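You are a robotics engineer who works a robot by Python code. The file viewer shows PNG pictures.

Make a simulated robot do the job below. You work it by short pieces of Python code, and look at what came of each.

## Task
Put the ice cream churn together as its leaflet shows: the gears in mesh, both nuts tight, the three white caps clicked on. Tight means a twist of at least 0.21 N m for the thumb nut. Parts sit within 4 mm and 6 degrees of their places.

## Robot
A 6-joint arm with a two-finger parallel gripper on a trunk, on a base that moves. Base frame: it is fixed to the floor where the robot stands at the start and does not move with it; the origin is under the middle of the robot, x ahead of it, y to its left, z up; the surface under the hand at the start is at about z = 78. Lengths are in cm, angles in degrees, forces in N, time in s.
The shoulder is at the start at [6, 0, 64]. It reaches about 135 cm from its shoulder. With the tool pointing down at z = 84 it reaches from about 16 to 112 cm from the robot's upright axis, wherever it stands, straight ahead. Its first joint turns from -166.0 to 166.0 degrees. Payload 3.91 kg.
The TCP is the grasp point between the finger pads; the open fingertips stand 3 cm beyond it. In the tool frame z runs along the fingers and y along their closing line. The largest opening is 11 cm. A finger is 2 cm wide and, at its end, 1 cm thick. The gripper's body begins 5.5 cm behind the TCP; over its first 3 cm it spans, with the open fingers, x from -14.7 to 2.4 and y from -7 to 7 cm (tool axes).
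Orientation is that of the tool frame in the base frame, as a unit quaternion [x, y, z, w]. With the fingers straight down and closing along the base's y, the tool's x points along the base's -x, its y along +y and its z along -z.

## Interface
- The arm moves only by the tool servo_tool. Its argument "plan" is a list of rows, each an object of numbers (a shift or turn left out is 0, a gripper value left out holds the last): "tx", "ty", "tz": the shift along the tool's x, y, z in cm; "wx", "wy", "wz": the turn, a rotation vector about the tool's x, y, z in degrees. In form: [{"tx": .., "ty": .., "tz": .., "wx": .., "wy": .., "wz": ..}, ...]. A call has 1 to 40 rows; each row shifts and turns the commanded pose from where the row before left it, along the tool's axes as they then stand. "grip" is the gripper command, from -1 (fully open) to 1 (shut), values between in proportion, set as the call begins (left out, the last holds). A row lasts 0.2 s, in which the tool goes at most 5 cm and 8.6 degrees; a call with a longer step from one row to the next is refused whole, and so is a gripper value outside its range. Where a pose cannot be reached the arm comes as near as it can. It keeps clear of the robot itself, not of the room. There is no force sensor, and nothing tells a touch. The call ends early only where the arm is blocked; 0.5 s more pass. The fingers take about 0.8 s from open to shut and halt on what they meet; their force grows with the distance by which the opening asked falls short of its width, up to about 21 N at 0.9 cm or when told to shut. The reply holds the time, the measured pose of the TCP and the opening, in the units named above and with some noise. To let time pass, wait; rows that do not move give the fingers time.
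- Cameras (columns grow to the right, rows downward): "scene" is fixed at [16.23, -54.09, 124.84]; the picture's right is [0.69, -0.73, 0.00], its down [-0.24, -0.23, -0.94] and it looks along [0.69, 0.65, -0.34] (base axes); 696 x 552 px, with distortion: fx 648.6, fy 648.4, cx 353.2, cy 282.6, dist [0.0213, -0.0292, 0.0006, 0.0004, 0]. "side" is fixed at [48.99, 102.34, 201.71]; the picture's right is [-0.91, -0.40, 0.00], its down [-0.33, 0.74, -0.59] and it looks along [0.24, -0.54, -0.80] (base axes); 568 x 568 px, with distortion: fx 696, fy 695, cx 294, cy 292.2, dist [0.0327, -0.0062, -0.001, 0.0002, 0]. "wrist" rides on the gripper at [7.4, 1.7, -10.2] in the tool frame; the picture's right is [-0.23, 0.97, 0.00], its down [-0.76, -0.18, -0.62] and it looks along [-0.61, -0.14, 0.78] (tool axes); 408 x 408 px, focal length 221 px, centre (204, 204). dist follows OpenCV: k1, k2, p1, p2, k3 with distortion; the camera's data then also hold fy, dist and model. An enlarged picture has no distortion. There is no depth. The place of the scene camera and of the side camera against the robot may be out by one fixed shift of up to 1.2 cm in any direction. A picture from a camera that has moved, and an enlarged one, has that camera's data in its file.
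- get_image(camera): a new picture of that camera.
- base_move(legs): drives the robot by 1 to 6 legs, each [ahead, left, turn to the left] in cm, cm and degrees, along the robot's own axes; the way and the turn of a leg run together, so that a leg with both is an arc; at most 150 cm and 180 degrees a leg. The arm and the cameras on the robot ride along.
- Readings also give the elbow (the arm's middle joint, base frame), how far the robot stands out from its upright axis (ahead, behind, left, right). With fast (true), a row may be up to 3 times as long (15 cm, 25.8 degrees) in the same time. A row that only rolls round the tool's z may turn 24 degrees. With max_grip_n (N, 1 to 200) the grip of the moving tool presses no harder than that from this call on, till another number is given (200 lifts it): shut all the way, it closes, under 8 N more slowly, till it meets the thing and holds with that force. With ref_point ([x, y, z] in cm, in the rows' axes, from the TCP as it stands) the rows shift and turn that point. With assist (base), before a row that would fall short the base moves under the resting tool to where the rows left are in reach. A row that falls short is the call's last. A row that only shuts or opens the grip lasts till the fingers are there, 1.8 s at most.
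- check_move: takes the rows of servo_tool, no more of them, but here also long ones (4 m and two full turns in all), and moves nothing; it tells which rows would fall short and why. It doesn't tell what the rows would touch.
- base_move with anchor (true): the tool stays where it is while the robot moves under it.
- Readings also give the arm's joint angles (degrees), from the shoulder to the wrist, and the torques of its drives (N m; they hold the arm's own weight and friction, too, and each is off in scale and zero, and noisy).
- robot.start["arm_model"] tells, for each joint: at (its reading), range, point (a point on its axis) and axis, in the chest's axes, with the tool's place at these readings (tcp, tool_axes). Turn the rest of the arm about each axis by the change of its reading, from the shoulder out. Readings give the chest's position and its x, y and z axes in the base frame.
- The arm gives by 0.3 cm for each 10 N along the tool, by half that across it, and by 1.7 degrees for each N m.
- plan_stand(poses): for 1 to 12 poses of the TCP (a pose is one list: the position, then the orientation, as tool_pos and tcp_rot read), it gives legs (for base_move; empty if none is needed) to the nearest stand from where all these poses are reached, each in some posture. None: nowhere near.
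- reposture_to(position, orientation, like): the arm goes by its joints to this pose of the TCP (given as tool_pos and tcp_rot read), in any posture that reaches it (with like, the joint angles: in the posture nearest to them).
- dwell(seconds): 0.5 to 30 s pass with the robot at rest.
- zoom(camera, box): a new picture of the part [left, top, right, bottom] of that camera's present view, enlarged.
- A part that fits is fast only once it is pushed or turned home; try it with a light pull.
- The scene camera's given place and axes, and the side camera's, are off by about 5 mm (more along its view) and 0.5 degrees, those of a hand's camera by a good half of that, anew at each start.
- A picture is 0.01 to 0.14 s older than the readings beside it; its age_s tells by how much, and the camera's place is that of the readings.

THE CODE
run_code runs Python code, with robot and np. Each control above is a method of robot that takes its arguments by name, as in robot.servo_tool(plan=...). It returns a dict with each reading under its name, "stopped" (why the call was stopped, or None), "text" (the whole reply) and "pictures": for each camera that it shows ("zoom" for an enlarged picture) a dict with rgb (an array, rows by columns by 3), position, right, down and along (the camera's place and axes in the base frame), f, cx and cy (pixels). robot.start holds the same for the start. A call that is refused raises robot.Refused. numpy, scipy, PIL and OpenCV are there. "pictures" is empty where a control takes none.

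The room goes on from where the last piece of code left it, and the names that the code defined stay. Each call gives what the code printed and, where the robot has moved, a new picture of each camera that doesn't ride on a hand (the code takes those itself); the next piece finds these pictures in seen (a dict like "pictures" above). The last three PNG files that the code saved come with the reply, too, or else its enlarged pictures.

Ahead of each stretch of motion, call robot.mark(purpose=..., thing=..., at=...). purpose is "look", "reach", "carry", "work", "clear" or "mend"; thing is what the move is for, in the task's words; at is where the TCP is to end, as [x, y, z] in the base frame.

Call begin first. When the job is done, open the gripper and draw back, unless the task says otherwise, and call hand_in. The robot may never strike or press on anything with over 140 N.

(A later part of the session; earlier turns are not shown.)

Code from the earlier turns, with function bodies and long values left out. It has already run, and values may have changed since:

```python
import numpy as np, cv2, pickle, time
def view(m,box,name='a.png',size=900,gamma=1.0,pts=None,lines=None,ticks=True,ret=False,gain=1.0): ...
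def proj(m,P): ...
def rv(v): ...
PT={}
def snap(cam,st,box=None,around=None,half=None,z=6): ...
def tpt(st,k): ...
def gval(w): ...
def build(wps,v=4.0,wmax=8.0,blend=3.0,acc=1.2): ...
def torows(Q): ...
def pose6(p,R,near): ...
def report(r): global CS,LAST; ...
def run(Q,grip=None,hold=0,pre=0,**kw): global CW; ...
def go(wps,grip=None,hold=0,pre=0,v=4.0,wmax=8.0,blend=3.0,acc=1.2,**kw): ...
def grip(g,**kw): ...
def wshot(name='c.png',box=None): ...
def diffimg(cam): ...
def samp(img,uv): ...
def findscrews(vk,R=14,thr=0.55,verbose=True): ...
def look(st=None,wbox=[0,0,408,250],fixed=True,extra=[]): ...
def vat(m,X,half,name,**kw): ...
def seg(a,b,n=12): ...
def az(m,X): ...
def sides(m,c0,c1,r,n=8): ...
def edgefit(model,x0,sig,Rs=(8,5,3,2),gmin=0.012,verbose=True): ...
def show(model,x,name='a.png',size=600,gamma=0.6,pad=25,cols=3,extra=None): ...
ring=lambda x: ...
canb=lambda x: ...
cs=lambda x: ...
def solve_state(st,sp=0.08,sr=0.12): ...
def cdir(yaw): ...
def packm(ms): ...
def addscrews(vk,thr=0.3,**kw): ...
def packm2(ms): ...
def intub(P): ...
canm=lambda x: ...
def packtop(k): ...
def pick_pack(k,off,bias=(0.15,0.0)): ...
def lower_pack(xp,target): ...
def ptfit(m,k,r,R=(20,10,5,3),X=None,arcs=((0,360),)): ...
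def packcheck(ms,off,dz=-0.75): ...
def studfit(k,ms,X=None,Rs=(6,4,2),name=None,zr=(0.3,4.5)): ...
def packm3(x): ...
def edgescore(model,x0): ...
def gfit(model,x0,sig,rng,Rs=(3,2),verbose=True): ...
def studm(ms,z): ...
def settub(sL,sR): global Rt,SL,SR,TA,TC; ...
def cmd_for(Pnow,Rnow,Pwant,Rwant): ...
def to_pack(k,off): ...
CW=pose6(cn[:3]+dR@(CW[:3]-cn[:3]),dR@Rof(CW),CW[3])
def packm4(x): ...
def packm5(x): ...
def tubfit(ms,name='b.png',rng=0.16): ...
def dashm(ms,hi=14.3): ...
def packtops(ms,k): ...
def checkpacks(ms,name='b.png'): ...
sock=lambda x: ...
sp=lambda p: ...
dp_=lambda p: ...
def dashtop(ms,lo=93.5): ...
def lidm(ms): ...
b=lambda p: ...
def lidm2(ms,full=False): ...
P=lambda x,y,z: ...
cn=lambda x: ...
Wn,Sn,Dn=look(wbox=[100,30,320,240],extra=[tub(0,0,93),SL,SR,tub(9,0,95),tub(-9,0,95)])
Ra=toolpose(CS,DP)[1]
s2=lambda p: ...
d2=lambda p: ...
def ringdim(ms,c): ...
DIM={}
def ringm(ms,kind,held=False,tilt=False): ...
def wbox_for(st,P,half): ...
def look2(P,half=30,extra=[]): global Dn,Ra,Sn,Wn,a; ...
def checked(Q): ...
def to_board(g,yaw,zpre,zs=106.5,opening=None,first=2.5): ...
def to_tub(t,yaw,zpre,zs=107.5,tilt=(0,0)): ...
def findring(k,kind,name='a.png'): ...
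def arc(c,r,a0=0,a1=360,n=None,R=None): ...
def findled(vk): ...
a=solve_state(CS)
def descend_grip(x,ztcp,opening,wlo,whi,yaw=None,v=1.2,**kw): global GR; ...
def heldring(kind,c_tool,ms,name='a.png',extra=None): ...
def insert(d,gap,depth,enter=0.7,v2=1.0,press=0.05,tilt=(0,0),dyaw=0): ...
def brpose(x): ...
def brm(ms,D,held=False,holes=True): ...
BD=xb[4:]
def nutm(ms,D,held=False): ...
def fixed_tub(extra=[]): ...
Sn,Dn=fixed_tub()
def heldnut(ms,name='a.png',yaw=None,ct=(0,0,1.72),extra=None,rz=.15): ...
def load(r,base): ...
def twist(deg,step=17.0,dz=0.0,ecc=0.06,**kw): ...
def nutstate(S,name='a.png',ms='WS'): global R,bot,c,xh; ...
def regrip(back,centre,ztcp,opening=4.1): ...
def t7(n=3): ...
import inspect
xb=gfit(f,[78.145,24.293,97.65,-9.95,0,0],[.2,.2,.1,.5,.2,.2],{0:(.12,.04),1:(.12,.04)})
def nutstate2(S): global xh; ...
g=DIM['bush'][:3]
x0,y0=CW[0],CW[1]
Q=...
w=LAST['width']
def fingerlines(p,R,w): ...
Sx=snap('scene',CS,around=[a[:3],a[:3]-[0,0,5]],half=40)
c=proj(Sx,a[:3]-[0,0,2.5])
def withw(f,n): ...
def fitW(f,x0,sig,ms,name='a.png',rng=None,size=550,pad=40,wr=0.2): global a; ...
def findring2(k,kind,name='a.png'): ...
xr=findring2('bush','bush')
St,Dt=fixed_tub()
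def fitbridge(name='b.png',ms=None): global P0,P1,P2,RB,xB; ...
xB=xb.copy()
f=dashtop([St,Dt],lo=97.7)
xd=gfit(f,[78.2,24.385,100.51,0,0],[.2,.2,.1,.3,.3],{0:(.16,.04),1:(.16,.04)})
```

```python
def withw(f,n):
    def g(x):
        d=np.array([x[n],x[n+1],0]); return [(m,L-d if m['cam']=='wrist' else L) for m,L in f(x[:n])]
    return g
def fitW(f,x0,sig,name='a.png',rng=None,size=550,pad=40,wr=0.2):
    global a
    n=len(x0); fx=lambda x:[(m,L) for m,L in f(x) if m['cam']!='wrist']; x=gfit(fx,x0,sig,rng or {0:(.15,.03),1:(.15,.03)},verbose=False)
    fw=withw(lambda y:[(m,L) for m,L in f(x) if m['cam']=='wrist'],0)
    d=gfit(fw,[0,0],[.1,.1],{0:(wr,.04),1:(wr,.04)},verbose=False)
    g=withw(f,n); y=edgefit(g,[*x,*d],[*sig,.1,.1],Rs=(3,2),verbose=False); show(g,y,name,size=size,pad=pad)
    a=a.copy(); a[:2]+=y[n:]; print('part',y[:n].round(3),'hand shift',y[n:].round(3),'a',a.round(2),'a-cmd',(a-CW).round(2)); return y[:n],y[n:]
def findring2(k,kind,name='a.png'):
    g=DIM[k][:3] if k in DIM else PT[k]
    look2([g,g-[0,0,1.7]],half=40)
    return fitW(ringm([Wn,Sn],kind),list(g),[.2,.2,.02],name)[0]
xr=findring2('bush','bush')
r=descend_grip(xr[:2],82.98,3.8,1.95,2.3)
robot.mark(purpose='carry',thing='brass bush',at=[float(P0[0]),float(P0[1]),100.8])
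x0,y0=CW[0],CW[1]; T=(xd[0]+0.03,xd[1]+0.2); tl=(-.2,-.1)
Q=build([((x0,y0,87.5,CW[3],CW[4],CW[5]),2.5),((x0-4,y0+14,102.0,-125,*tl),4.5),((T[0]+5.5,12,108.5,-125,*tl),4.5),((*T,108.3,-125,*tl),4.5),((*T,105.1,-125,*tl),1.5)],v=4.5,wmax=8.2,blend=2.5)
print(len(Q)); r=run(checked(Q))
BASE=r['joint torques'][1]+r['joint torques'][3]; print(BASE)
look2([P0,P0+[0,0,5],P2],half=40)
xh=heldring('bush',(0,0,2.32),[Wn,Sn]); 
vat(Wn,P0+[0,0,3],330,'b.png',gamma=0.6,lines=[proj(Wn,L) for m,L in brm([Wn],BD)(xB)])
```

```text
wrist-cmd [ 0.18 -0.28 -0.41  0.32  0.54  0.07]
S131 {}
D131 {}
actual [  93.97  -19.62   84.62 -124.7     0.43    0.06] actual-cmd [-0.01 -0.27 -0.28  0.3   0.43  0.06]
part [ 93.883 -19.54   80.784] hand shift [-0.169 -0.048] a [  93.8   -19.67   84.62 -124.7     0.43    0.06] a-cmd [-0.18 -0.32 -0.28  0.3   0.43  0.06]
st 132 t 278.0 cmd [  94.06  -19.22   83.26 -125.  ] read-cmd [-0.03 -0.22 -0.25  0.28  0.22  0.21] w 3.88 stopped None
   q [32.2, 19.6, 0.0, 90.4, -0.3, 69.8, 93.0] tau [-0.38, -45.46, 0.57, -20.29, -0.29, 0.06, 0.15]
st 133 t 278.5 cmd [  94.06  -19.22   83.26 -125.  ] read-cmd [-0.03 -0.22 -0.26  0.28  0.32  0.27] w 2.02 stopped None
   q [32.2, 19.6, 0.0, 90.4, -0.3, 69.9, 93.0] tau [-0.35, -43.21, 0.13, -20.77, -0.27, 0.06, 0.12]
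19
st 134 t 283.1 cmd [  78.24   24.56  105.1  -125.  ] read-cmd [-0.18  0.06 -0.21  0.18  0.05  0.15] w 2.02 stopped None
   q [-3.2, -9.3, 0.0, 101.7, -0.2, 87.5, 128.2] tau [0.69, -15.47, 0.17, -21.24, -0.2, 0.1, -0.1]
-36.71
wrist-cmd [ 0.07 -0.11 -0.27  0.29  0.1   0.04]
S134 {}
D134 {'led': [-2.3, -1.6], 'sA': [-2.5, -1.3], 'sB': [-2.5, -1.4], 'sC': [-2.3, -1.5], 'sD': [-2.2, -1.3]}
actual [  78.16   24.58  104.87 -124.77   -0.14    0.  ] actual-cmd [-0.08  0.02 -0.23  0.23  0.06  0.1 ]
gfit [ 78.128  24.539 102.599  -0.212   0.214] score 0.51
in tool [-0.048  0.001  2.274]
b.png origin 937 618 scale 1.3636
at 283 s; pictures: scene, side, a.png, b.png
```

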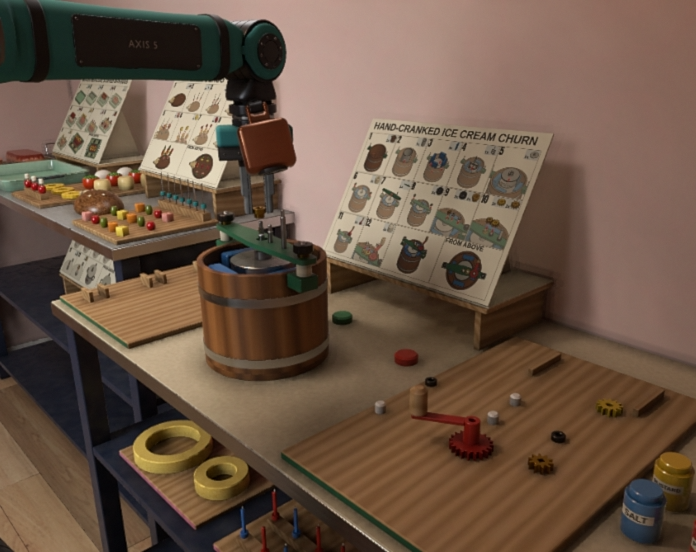

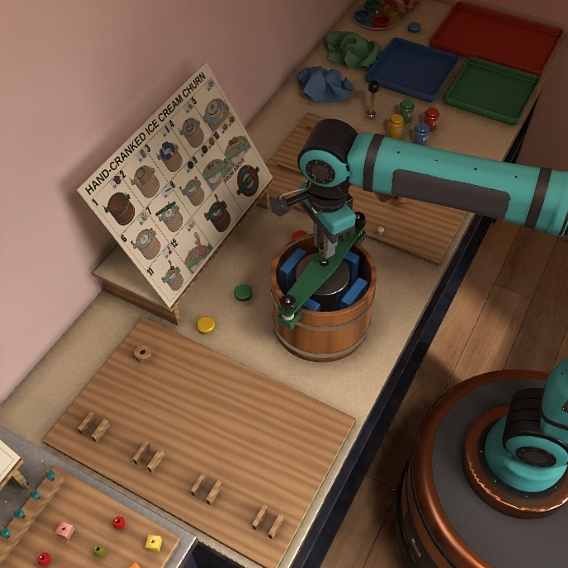

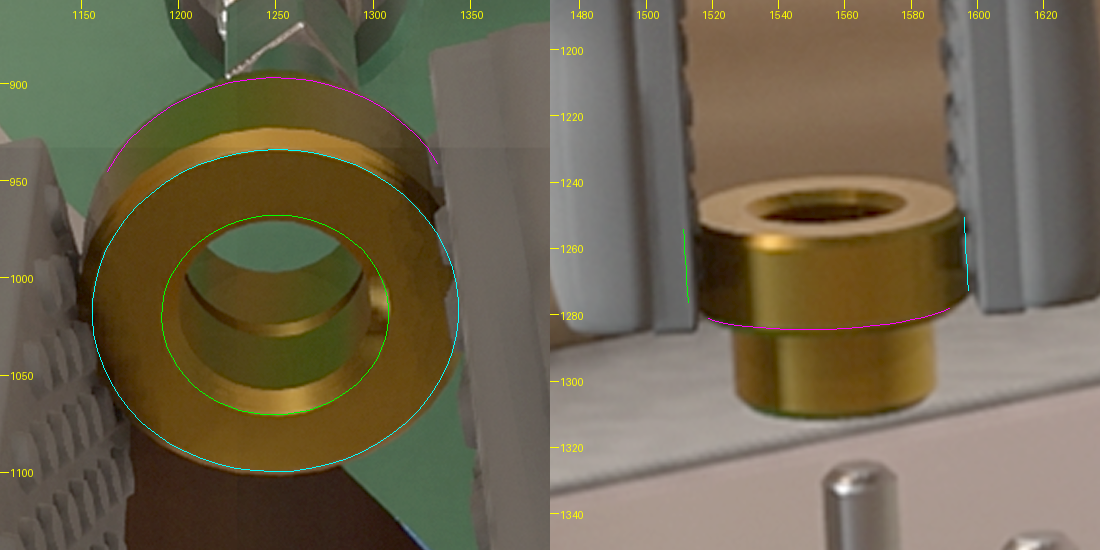

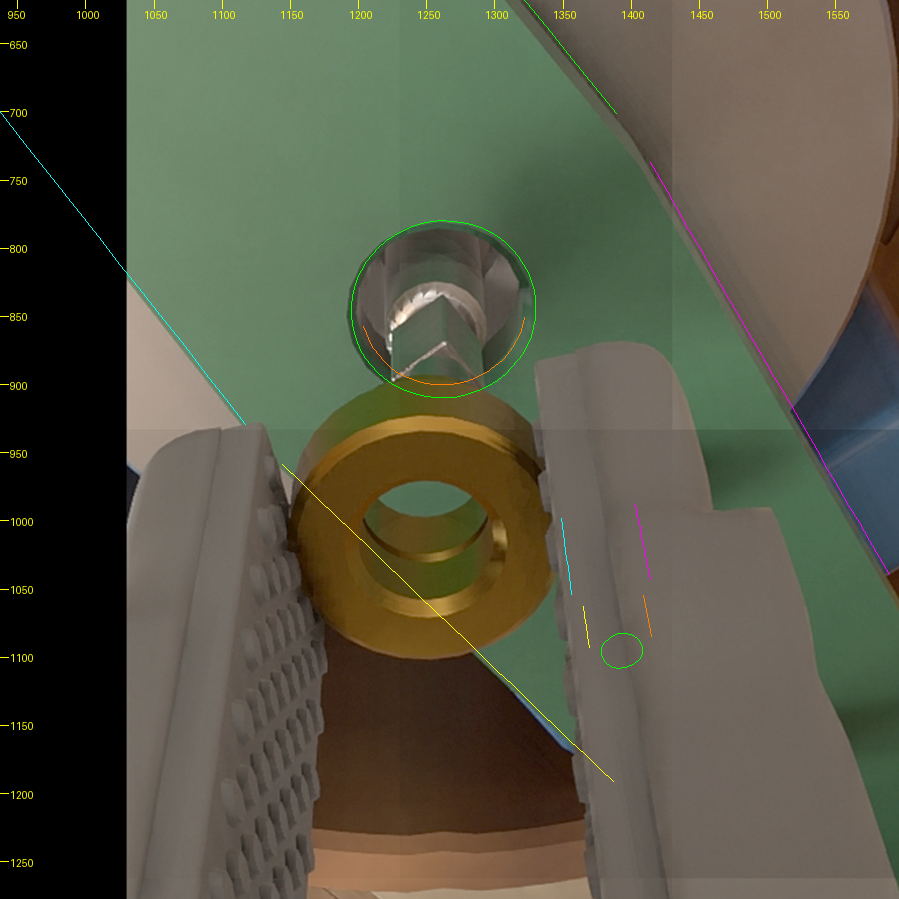

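```python
def wfix(fs,name=None,wr=0.16):
    """shift the wrist view so that the static outlines fs (list of polylines) match"""
    global a,Wn
    g=lambda d:[(Wn,L-np.array([d[0],d[1],0])) for L in fs]
    d=gfit(g,[0,0],[.1,.1],{0:(wr,.04),1:(wr,.04)},verbose=False)
    if name: show(g,d,name,size=700,pad=40)
    Wn=dict(Wn); Wn['pos']=Wn['pos']+[d[0],d[1],0]; a=a.copy(); a[:2]+=d; print('hand shift',d.round(3),'a-cmd',(a-CW).round(2)); return d
def brstatic(hole=True,y0=1.5,y1=6):
    w0,w1=BD[:2]; hw=lambda y:w0+(w1-w0)*abs(y)/12.2; P=lambda X,Y,Z=0: P0+RB@np.array([X,Y,Z]); d=RB.T@(Wn['pos']-P0); out=[]
    for sx in (1,-1):
        z=-BD[2] if sx*d[0]>2.4 else 0
        out.append(seg(P(sx*hw(y0),y0,z),P(sx*hw(y1),y1,z),22))
    if hole: a0=az(Wn,P0); out.append(arc(P0,.93,a0-120,a0+120,n=40))
    return out
def bushm(ms):
    def f(x):
        c=np.array(x[:3]); R=rv([x[3],x[4],0]); u=R[:,2]; out=[]
        for m in ms:
            a0=az(m,c)
            if m['cam']=='wrist': out+=[(m,arc(c,1.012,R=R,n=60)),(m,arc(c,.628,R=R,n=60)),(m,arc(c-.1*u,1.085,a0-55,a0+55,R=R,n=18)),(m,arc(c-.8*u,1.085,a0-55,a0+55,R=R,n=18))]
            else: out+=[(m,arc(c,1.012,a0-55,a0+55,R=R,n=18)),(m,arc(c,1.012,a0+125,a0+235,R=R,n=18)),(m,arc(c,.628,R=R,n=30)),(m,arc(c-1.58*u,.73,a0-60,a0+60,R=R,n=16))]+[(m,L) for L in sides(m,c-1.0*u,c-1.45*u,.8,n=16)]
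        return out
    return f
W0_=Wn; wfix(brstatic(),'b.png')
f=bushm([Wn,Sn]); xh=gfit(f,xh,[.2,.2,.15,.5,.5],{0:(.09,.03),1:(.09,.03),2:(.06,.03)}); show(f,xh,'a.png',size=600,pad=40)
print('in tool',Ra.T@(xh[:3]-a[:3]),'vs dasher',xh[:3]-xd[:3],'vs hole',xh[:3]-P0)
```

```text
hand shift [ 0.038 -0.018] a-cmd [-0.04  0.01 -0.23  0.23  0.06  0.1 ]
gfit [ 78.159  24.516 102.591  -0.343   0.799] score 0.63
in tool [-0.056 -0.003  2.281] vs dasher [-0.047  0.156  2.149] vs hole [-0.013  0.24   4.954]
at 283 s; pictures: b.png, a.png
```

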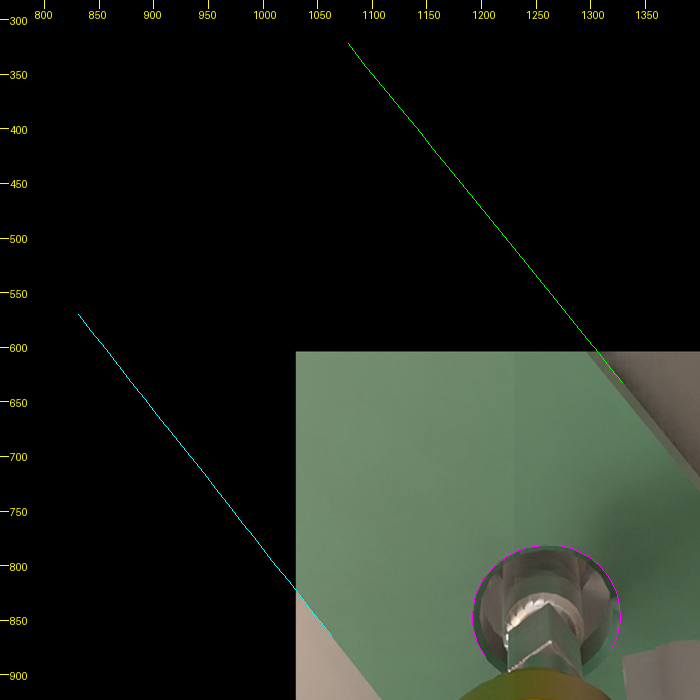

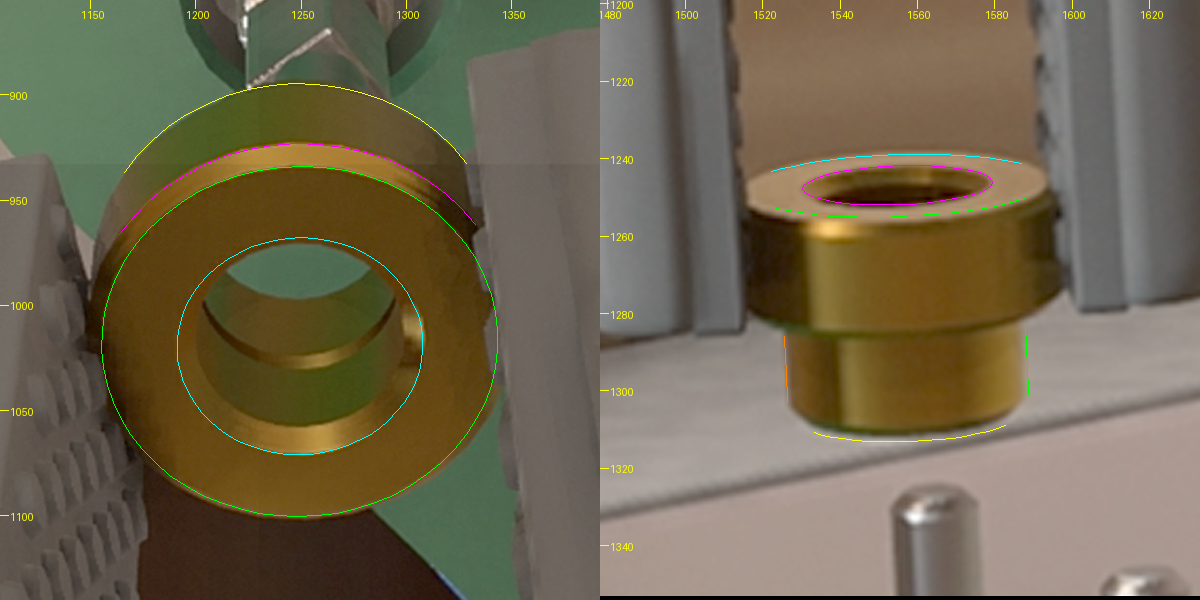

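```python
x0,y0,z0=CW[0]+0.025,CW[1]-0.2,CW[2]; o=(CW[3],CW[4]+0.15,CW[5]-0.15)
r=go([((x0,y0,z0-0.25,*o),0.25),((x0,y0,z0-3.0,*o),0.42)],blend=0.08)
print('push',load(r,BASE))
look2([P0,P0+[0,0,3],P2],half=60); wfix(brstatic(hole=False),'b.png')
f=bushm([Wn,Sn]); xh=gfit(f,[*(a[:3]+Ra@[-.056,0,2.28]),0,0],[.2,.2,.15,.5,.5],{0:(.09,.03),1:(.09,.03),2:(.09,.03)}); show(f,xh,'a.png',size=600,pad=60)
print('in tool',Ra.T@(xh[:3]-a[:3]),'vs dasher',xh[:3]-xd[:3],'vs hole',xh[:3]-P0)
```

```text
st 135 t 285.3 cmd [  78.26   24.36  102.1  -125.  ] read-cmd [-0.1  -0.06 -0.3   0.18 -0.1   0.3 ] w 2.02 stopped None
   q [-2.8, -9.2, 0.0, 104.9, -0.2, 84.2, 127.8] tau [0.03, -16.25, 0.37, -21.69, -0.13, 0.28, -0.01]
push -1.2058823529411733
wrist-cmd [ 0.19 -0.19 -0.51  0.36 -0.02  0.12]
S135 {}
D135 {'led': [-3.8, -1.3], 'sA': [-4.4, -2.0], 'sB': [-4.2, -1.4], 'sC': [-4.1, -1.5], 'sD': [-3.9, -1.7]}
actual [  78.32   24.26  101.76 -124.75   -0.13   -0.02] actual-cmd [ 0.05 -0.1  -0.34  0.25 -0.08  0.23]
hand shift [ 0.035 -0.163] a-cmd [ 0.09 -0.26 -0.34  0.25 -0.08  0.23]
gfit [78.307 23.997 99.557  0.153 -2.082] score 0.47
in tool [-0.105  0.02   2.203] vs dasher [ 0.102 -0.363 -0.885] vs hole [ 0.136 -0.278  1.92 ]
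at 285 s; pictures: scene, side, b.png, a.png
```

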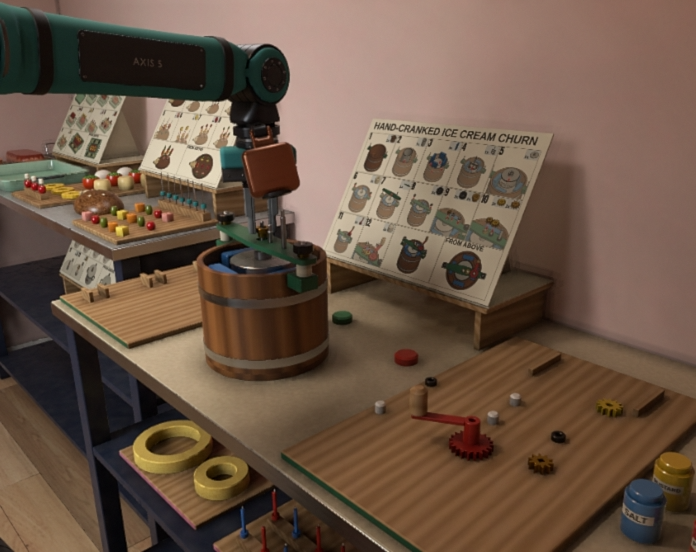

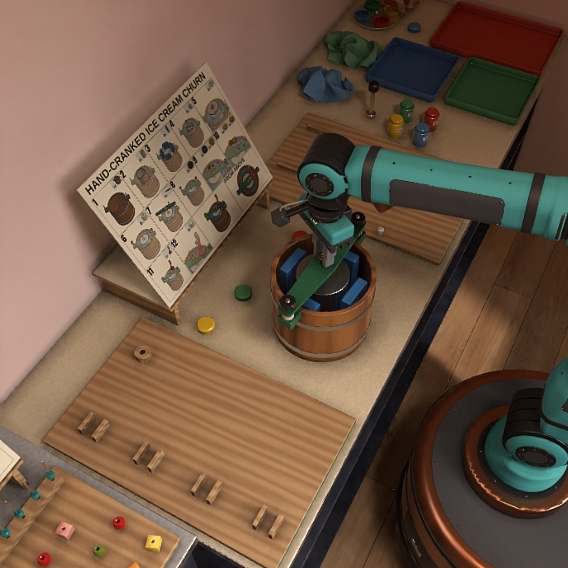

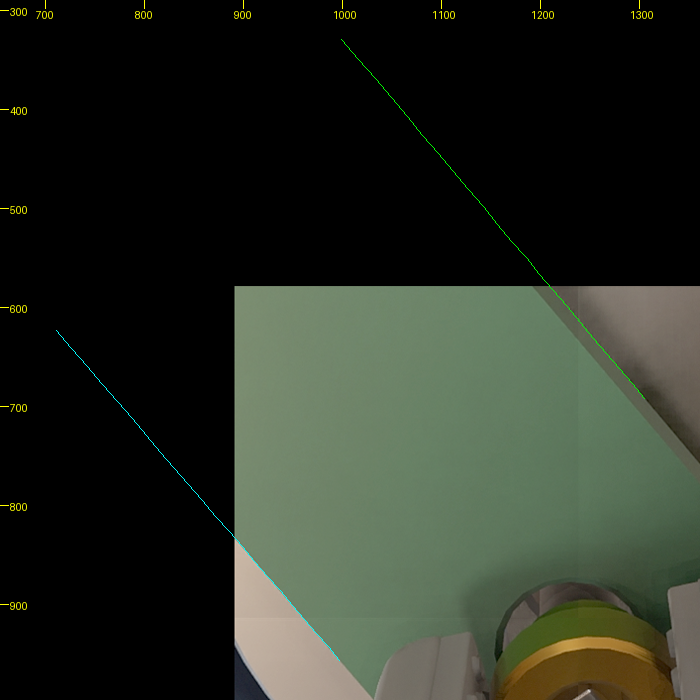

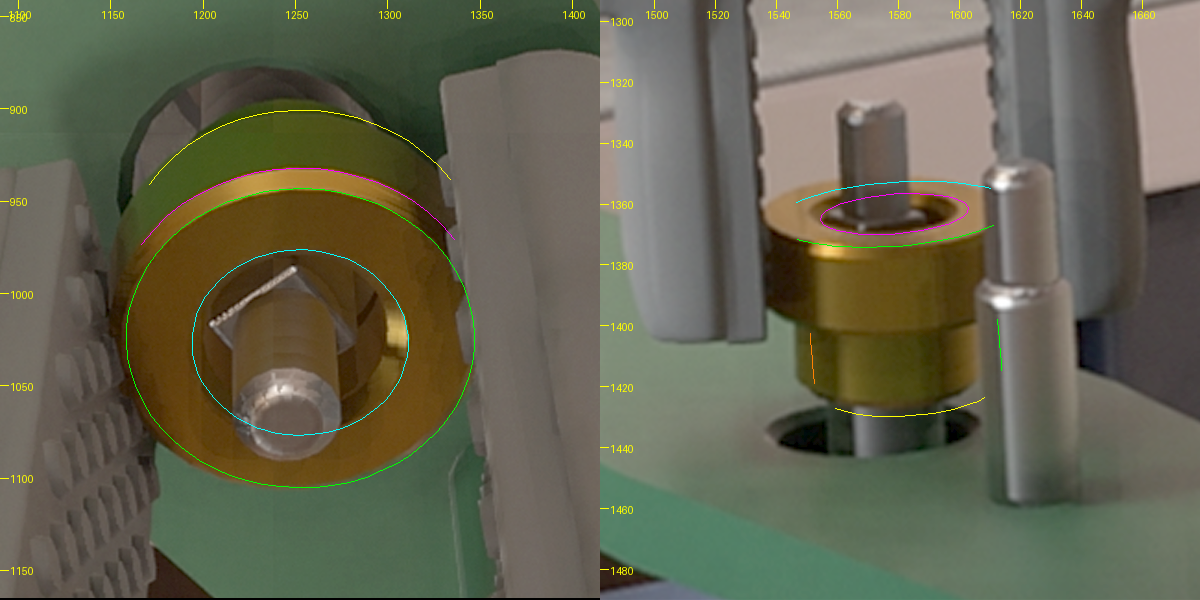

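```python
look2([P0,P0+[0,0,3],P2],half=60)
a0=az(Wn,P0); wfix([arc(P0,.93,a0-85,a0+50,n=50)],'b.png')
f=bushm([Wn,Sn]); xh=gfit(f,[*(a[:3]+Ra@[-.056,0,2.25]),0,0],[.2,.2,.15,.1,.1],{0:(.12,.03),1:(.12,.03),2:(.09,.03)}); show(f,xh,'a.png',size=600,pad=60)
print('in tool',Ra.T@(xh[:3]-a[:3]),'vs hole',xh[:3]-P0)
```

```text
wrist-cmd [ 0.19 -0.19 -0.51  0.36 -0.02  0.12]
S135 {}
D135 {'led': [-0.2, -0.3], 'sA': [-0.4, -0.5], 'sB': [-0.2, 0.0], 'sC': [-0.4, -0.5], 'sD': [-0.4, -0.4]}
actual [  78.33   24.26  101.76 -124.75   -0.12   -0.01] actual-cmd [ 0.06 -0.1  -0.34  0.25 -0.07  0.24]
hand shift [ 0.113 -0.03 ] a-cmd [ 0.18 -0.13 -0.34  0.25 -0.07  0.24]
gfit [78.377 24.137 99.549  3.44   0.632] score 0.52
in tool [-0.105 -0.002  2.212] vs hole [ 0.205 -0.138  1.912]
at 285 s; pictures: b.png, a.png
```

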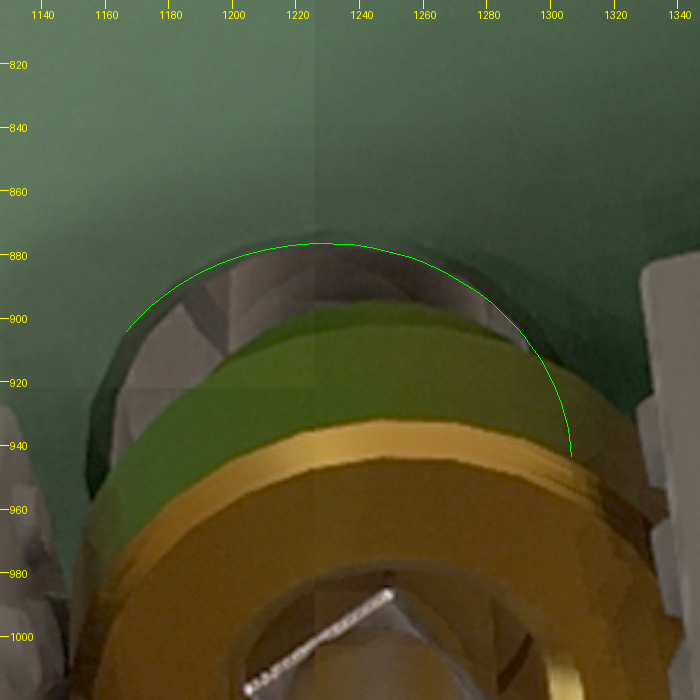

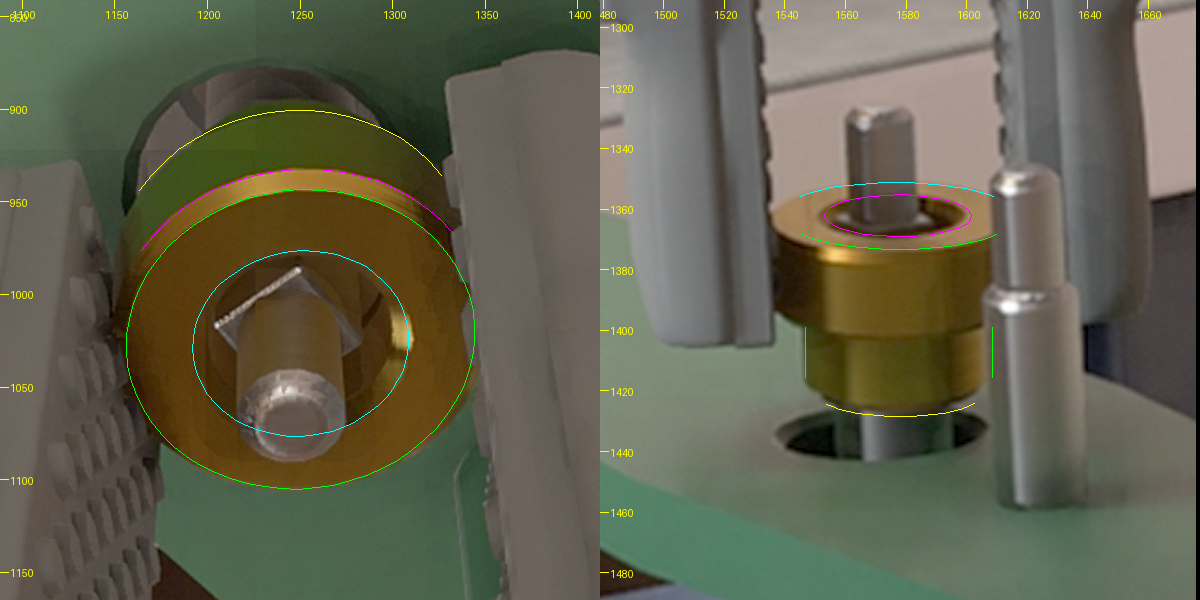

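```python
def fitp(f,x0,free,sig,rng={},Rs=(3,2),verbose=True):
    """fit only the free parameters"""
    x0=np.array(x0,float); free=list(free)
    def full(y): x=x0.copy(); x[free]=y; return x
    g=lambda y:f(full(y)); rr={free.index(k):v for k,v in rng.items()} or {0:(0.0,1.0)}
    x=full(gfit(g,x0[free],np.array(sig,float)*np.ones(len(free)),rr,Rs=Rs,verbose=False))
    if verbose: print('fit',x.round(3))
    return x
x0,y0,z0=CW[0]-0.15,CW[1]+0.12,CW[2]; o=tuple(CW[3:])
r=go([((x0,y0,z0-0.12,*o),0.15),((x0,y0,z0-0.75,*o),0.25)],blend=0.05)
p=load(r,BASE); print('push',p)
if p<3:
    r=go([((x0,y0,z0-1.25,*o),0.25)]); print('push',load(r,BASE))
look2([P0,P0+[0,0,3],P2],half=60)
f=bushm([Wn,Sn]); xh=gfit(f,[*(a[:3]+Ra@[-.056,0,2.2]),0,0],[.2,.2,.15,.5,.5],{0:(.12,.03),1:(.12,.03),2:(.09,.03)}); show(f,xh,'a.png',size=600,pad=60)
print('in tool',Ra.T@(xh[:3]-a[:3]),'vs hole',xh[:3]-P0)
```

```text
st 136 t 286.6 cmd [  78.11   24.48  101.35 -125.  ] read-cmd [-0.04 -0.25 -0.22  0.28 -0.1   0.3 ] w 2.02 stopped None
   q [-2.8, -9.4, 0.0, 105.7, -0.1, 83.5, 127.8] tau [0.4, -16.4, -0.01, -20.61, -0.55, 0.31, 0.12]
push -0.29411764705882076
st 137 t 287.7 cmd [  78.11   24.48  100.85 -125.  ] read-cmd [-0.02 -0.24 -0.07  0.18 -0.05  0.2 ] w 2.02 stopped None
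   q [-2.9, -9.4, 0.0, 106.1, -0.2, 83.0, 128.0] tau [0.26, -16.23, 0.28, -19.68, -0.15, 0.61, 0.11]
push 0.7843137254902003
wrist-cmd [ 0.12 -0.21 -0.18  0.27 -0.01  0.06]
S137 {}
D137 {'led': [-1.9, 3.5], 'sA': [-2.0, 3.5], 'sB': [-2.0, 3.5], 'sC': [-1.9, 3.4], 'sD': [-1.8, 3.3]}
actual [  78.13   24.31  100.69 -124.77   -0.1    -0.1 ] actual-cmd [ 0.02 -0.17 -0.16  0.23 -0.05  0.15]
gfit [78.091 24.231 98.528  1.966 -0.227] score 0.41
in tool [-0.084  0.01   2.16 ] vs hole [-0.081 -0.045  0.89 ]
at 288 s; pictures: scene, side, a.png
```

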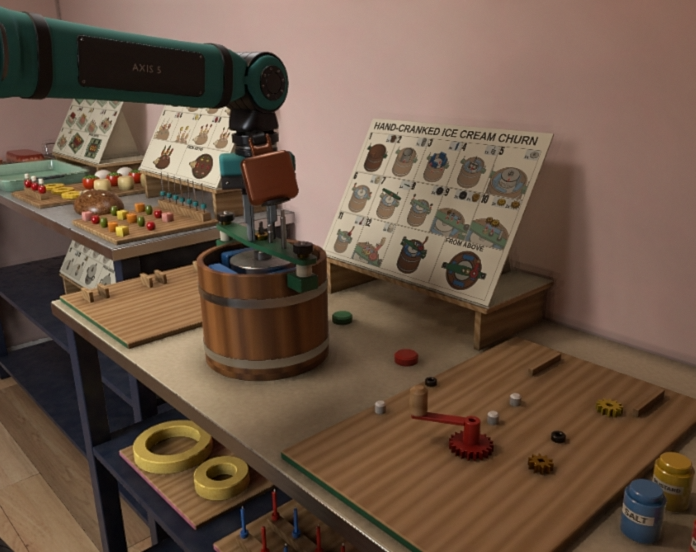

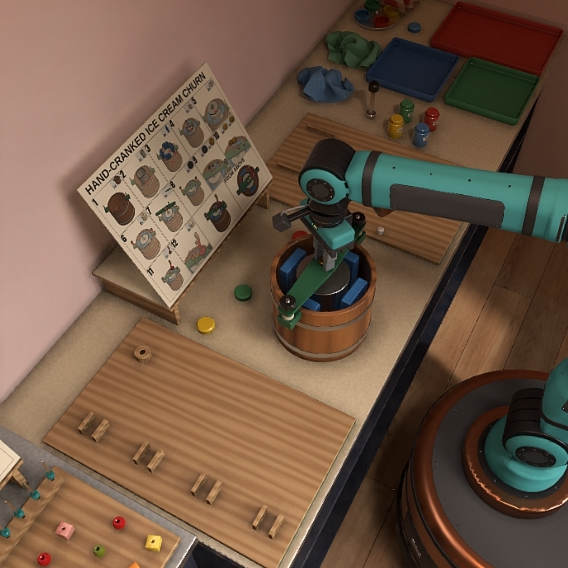

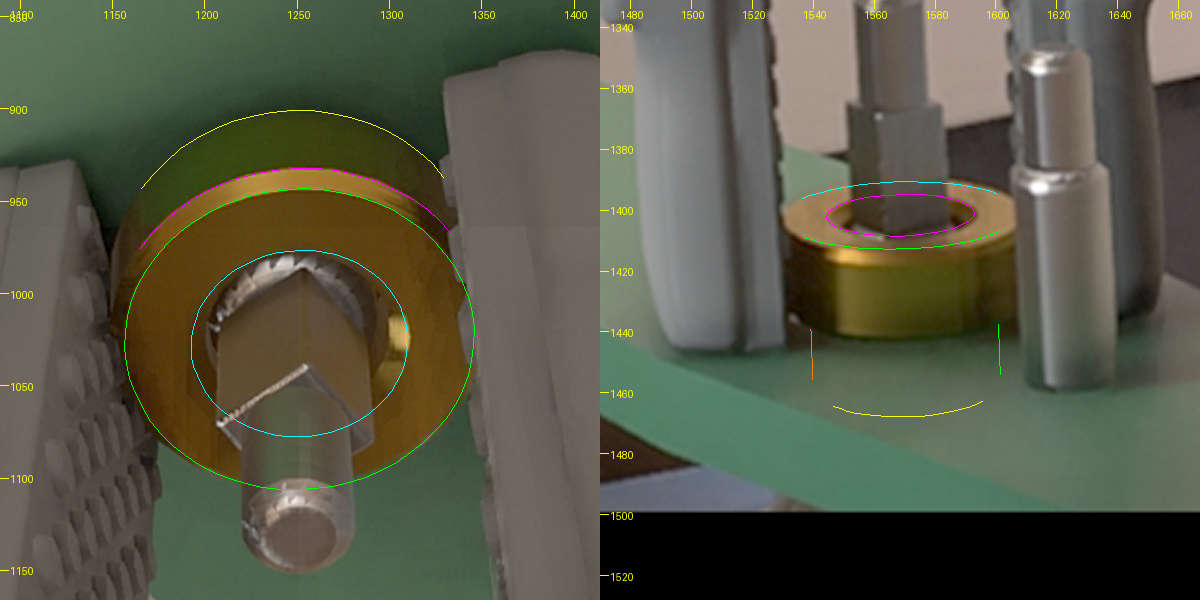

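```python
r=go([((CW[0],CW[1],CW[2]-0.18,*CW[3:]),0.2)]); print('push',load(r,BASE))
robot.mark(purpose='clear',thing='brass bush',at=[78.17,24.28,107.5])
grip(gval(3.2))
g=DIM['wa1'][:3]
robot.mark(purpose='reach',thing='first black washer',at=[float(g[0]),float(g[1]),82.22])
x0,y0=CW[0],CW[1]; o=tuple(CW[3:])
Q=build([((x0,y0,106.5,*o),2.2),((x0+4.5,y0-4,107.8,-125,-.2,-.1),4.0),((g[0],g[1]+6,101.0,-125,-.2,-.1),4.5),((g[0],g[1]+.2,90.0,-125,-.2,-.1),4.5),((g[0],g[1]+.2,84.1,-125,-.2,-.1),2.2)],v=4.5,wmax=8.2,blend=2.0)
print(len(Q)); r=run(checked(Q))
def findring2(k,kind,name='a.png'):
    global a
    g=np.array(DIM[k][:3] if k in DIM else PT[k])
    look2([g,g-[0,0,1.7]],half=40)
    x=fitp(ringm([Sn],kind),g,[0,1],.2,{0:(.21,.03),1:(.21,.03)})
    wfix([L for m,L in ringm([Wn],kind)(x)],wr=.24); show(ringm([Wn,Sn],kind),x,name,size=550,pad=40); print('vs start',(x-g).round(3)); return x
xr=findring2('wa1','wa')
St,Dt=fixed_tub(); fitbridge('c.png')
f=ringm([St,Dt],'bush'); xbu=gfit(f,P0+[0,0,.83],[.2,.2,.1],{2:(.09,.03)}); show(f,xbu,'b.png',size=600,pad=60); print(xbu-P0)
```

```text
st 138 t 288.2 cmd [  78.11   24.48  100.67 -125.  ] read-cmd [-0.02 -0.24  0.11  0.18 -0.05  0.2 ] w 2.02 stopped None
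   q [-2.9, -9.4, 0.0, 106.1, -0.1, 83.0, 128.0] tau [-0.16, -14.74, 0.44, -17.25, -0.06, 0.74, -0.04]
push 4.6274509803921555
st 139 t 288.8 cmd [  78.11   24.48  100.67 -125.  ] read-cmd [-0.04 -0.27  0.1   0.18 -0.    0.35] w 3.23 stopped None
   q [-2.8, -9.4, 0.0, 106.1, 0.0, 83.1, 127.9] tau [-1.12, -14.66, 0.36, -17.88, -0.22, 0.24, 0.18]
17
st 140 t 293.0 cmd [  85.7   -3.5   84.1 -125. ] read-cmd [ 0.   -0.24 -0.24  0.18  0.1   0.05] w 3.22 stopped None
   q [24.1, 5.9, 0.0, 108.0, 0.0, 65.9, 101.0] tau [-0.13, -31.76, 0.59, -19.86, -0.16, 0.03, 0.12]
wrist-cmd [ 0.18 -0.33 -0.35  0.22  0.27 -0.04]
S140 {}
D140 {'led': [-1.9, 1.6], 'sA': [-2.3, 1.0], 'sB': [-2.1, 1.5], 'sC': [-2.0, 1.3], 'sD': [-2.1, 1.2]}
actual [  85.77   -3.72   83.78 -124.8    -0.06   -0.08] actual-cmd [ 0.08 -0.21 -0.32  0.2   0.14  0.02]
fit [85.695 -3.718 79.909]
hand shift [ 0. -0.] a-cmd [ 0.08 -0.21 -0.32  0.2   0.14  0.02]
vs start [-0.001 -0.016  0.   ]
gfit [78.173 24.274 97.631 -9.923 -0.087 -0.059] score 0.39
[78.173 24.274 97.631] [ 77.696  21.569 100.522] [ 77.003  17.634 103.514]
gfit [78.145 24.275 98.438] score 0.60
[-0.028  0.001  0.807]
at 293 s; pictures: scene, side, a.png, c.png, b.png
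```

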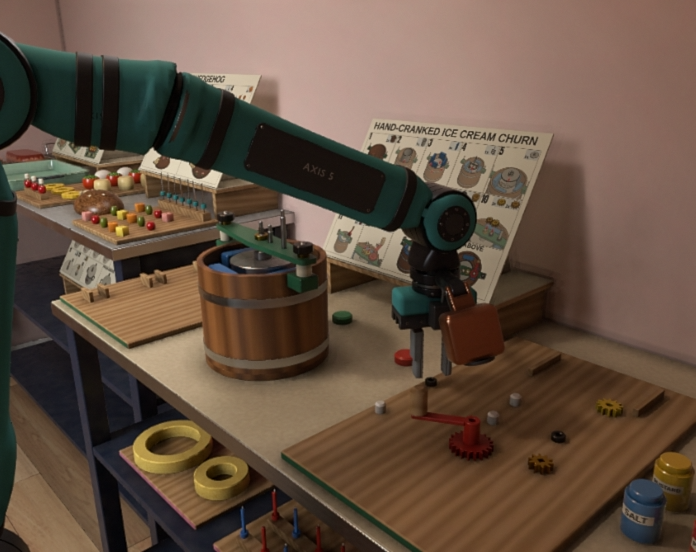

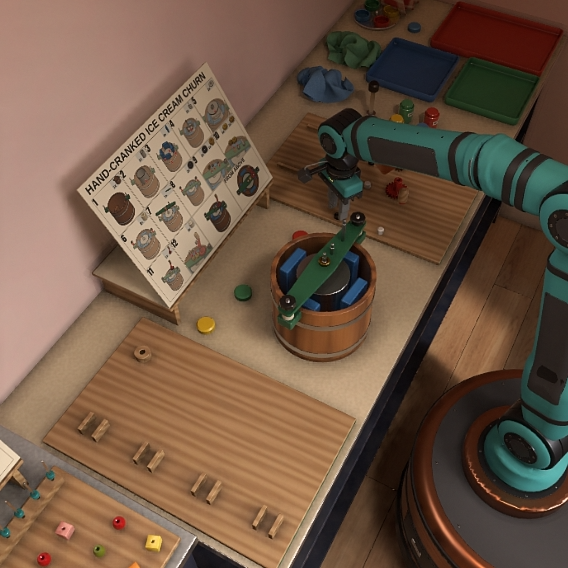

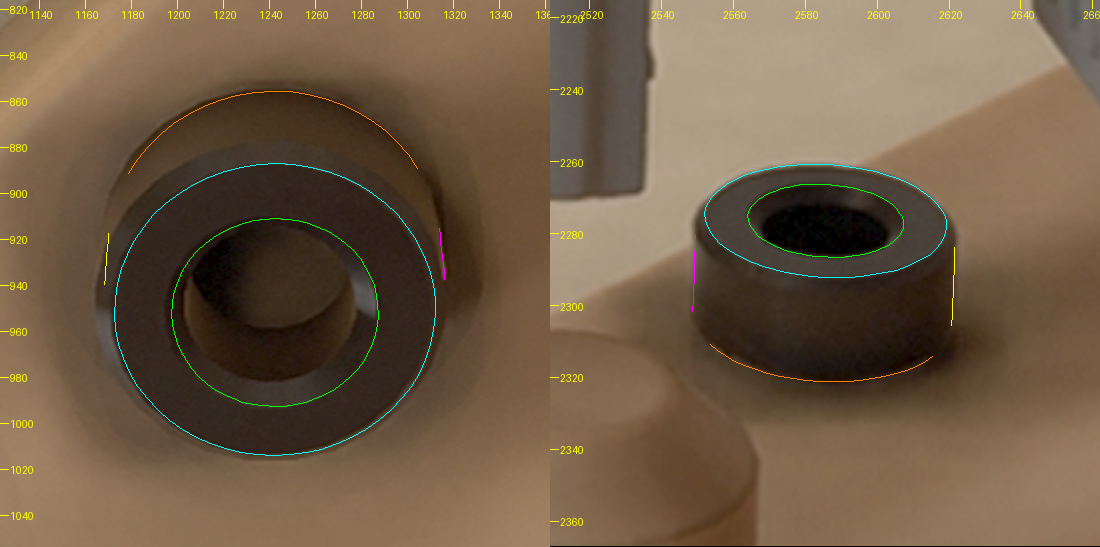

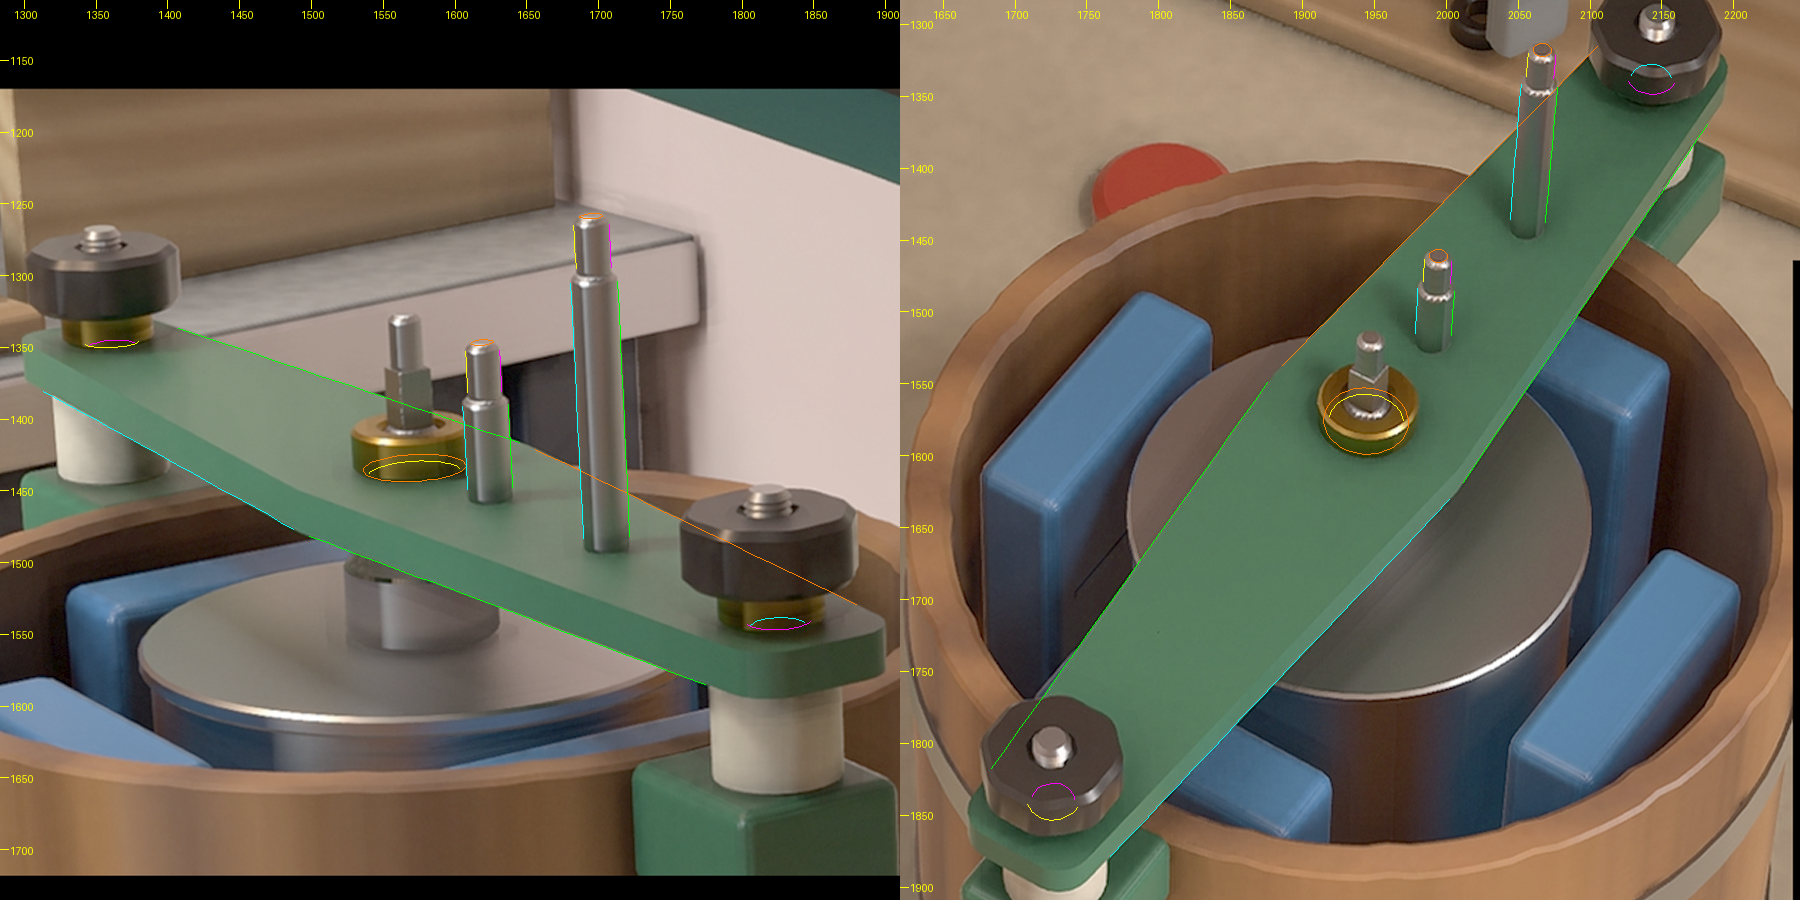

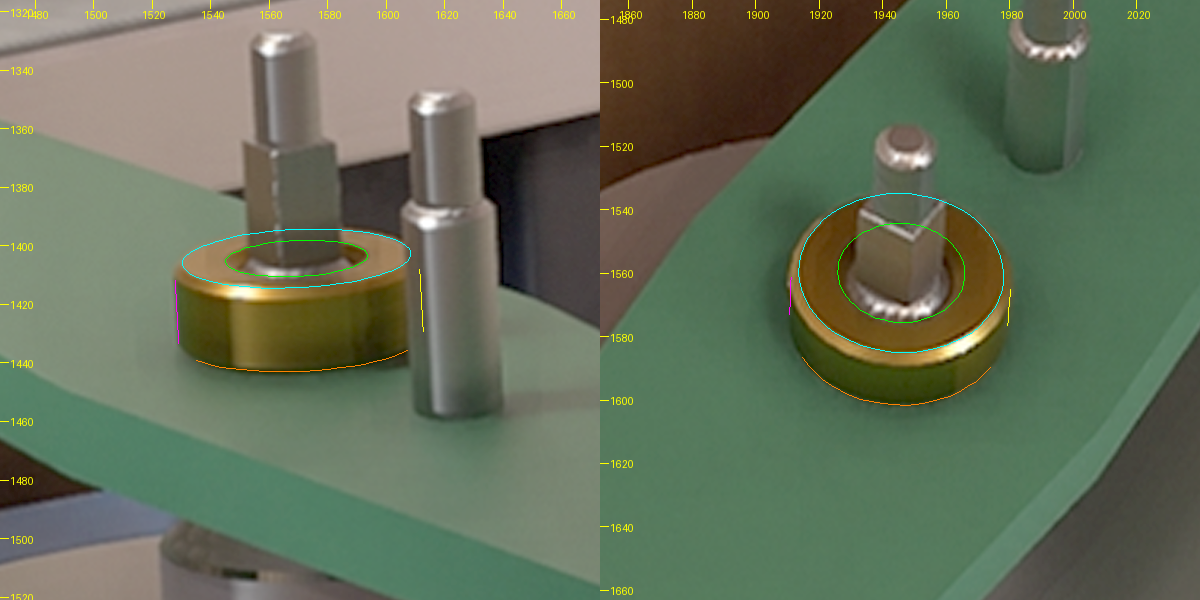

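```python
def carry_to(T,z,yaw=-125,tl=(-.1,-.15),zs=107.8,via=(5.0,12.5)):
    x0,y0=CW[0],CW[1]; y_=CW[3]; fy=lambda s:y_+(yaw-y_)*s
    vx,vy=T[0]+via[0],via[1]; d=np.array([vx-x0,vy-y0]); m=np.array([x0,y0])+d*0.42
    Q=build([((x0,y0,CW[2]+4,*CW[3:]),2.5),((m[0],m[1],101.5,fy(.45),*tl),4.5),((vx,vy,zs+.2,fy(.8),*tl),4.5),((T[0],T[1],zs,yaw,*tl),4.0),((T[0],T[1],z,yaw,*tl),1.5)],v=4.5,wmax=8.2,blend=2.5)
    print(len(Q)); r=run(checked(Q))
    global BASE
    BASE=r['joint torques'][1]+r['joint torques'][3]; return r
def wash(ms):
    def f(x):
        c=np.array(x[:3]); R=rv([x[3],x[4],0]); u=R[:,2]; out=[]
        for m in ms:
            a0=az(m,c)
            if m['cam']=='wrist': out+=[(m,arc(c,.815,R=R,n=50)),(m,arc(c,.525,R=R,n=40)),(m,arc(c-.76*u,.875,a0-55,a0+55,R=R,n=24))]
            else: out+=[(m,arc(c,.815,a0-55,a0+55,R=R,n=18)),(m,arc(c,.815,a0+125,a0+235,R=R,n=18)),(m,arc(c,.525,R=R,n=30)),(m,arc(c-.8*u,.84,a0-60,a0+60,R=R,n=24))]
        return out
    return f
r=descend_grip(xr[:2],82.27,3.2,1.5,1.85)
robot.mark(purpose='carry',thing='first black washer',at=[float(P1[0]),float(P1[1]),100.85])
carry_to((P1[0],P1[1]+.15),104.4)
look2([P0,P0+[0,0,5],P2,P1-[0,0,3]],half=60)
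f=wash([Wn,Sn]); xh=fitp(f,[*(a[:3]+Ra@[0,0,2.36]),0,0],[0,1,2],.2,{0:(.15,.03),1:(.15,.03),2:(.12,.03)}); show(f,xh,'a.png',size=600,pad=70)
print('in tool',Ra.T@(xh[:3]-a[:3]),'vs pin',xh[:3]-P1)
vat(Wn,P1,330,'b.png',gamma=0.6,lines=[proj(Wn,L) for m,L in brm([Wn],BD)(xB)+ringm([Wn],'bush')(xbu)])
```

```text
st 141 t 294.0 cmd [  85.62   -3.5    82.59 -125.  ] read-cmd [-0.15 -0.05 -0.47  0.18  0.09  0.12] w 3.22 stopped None
   q [24.0, 6.2, 0.0, 109.4, 0.0, 64.2, 101.1] tau [0.2, -31.27, 0.28, -19.54, -0.22, 0.05, 0.02]
st 142 t 294.5 cmd [  85.62   -3.5    82.59 -125.  ] read-cmd [-0.14 -0.06 -0.42  0.18  0.09  0.12] w 1.69 stopped None
   q [24.0, 6.2, 0.0, 109.3, 0.1, 64.3, 101.1] tau [-0.16, -30.6, 0.03, -19.73, -0.16, 0.15, 0.02]
16
st 143 t 298.5 cmd [  77.7    21.72  104.4  -125.  ] read-cmd [-0.09 -0.3  -0.31  0.18  0.05  0.25] w 1.69 stopped None
   q [0.5, -10.0, 0.0, 103.1, 0.0, 86.7, 124.7] tau [0.39, -15.25, 0.08, -20.82, -0.14, 0.14, -0.04]
wrist-cmd [-0.01 -0.47 -0.25  0.27  0.29  0.09]
S143 {}
D143 {'led': [0.1, 2.1], 'sA': [-0.5, 1.7], 'sB': [-0.2, 2.0], 'sC': [-0.1, 1.9], 'sD': [-0.1, 1.9]}
actual [  77.61   21.45  104.04 -124.77    0.01    0.03] actual-cmd [-0.08 -0.27 -0.36  0.23  0.11  0.18]
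fit [ 77.57   21.394 101.788   0.      0.   ]
in tool [-0.071  0.001  2.248] vs pin [-0.125 -0.176  1.266]
b.png origin 915 621 scale 1.3636
at 298 s; pictures: scene, side, a.png, b.png
```

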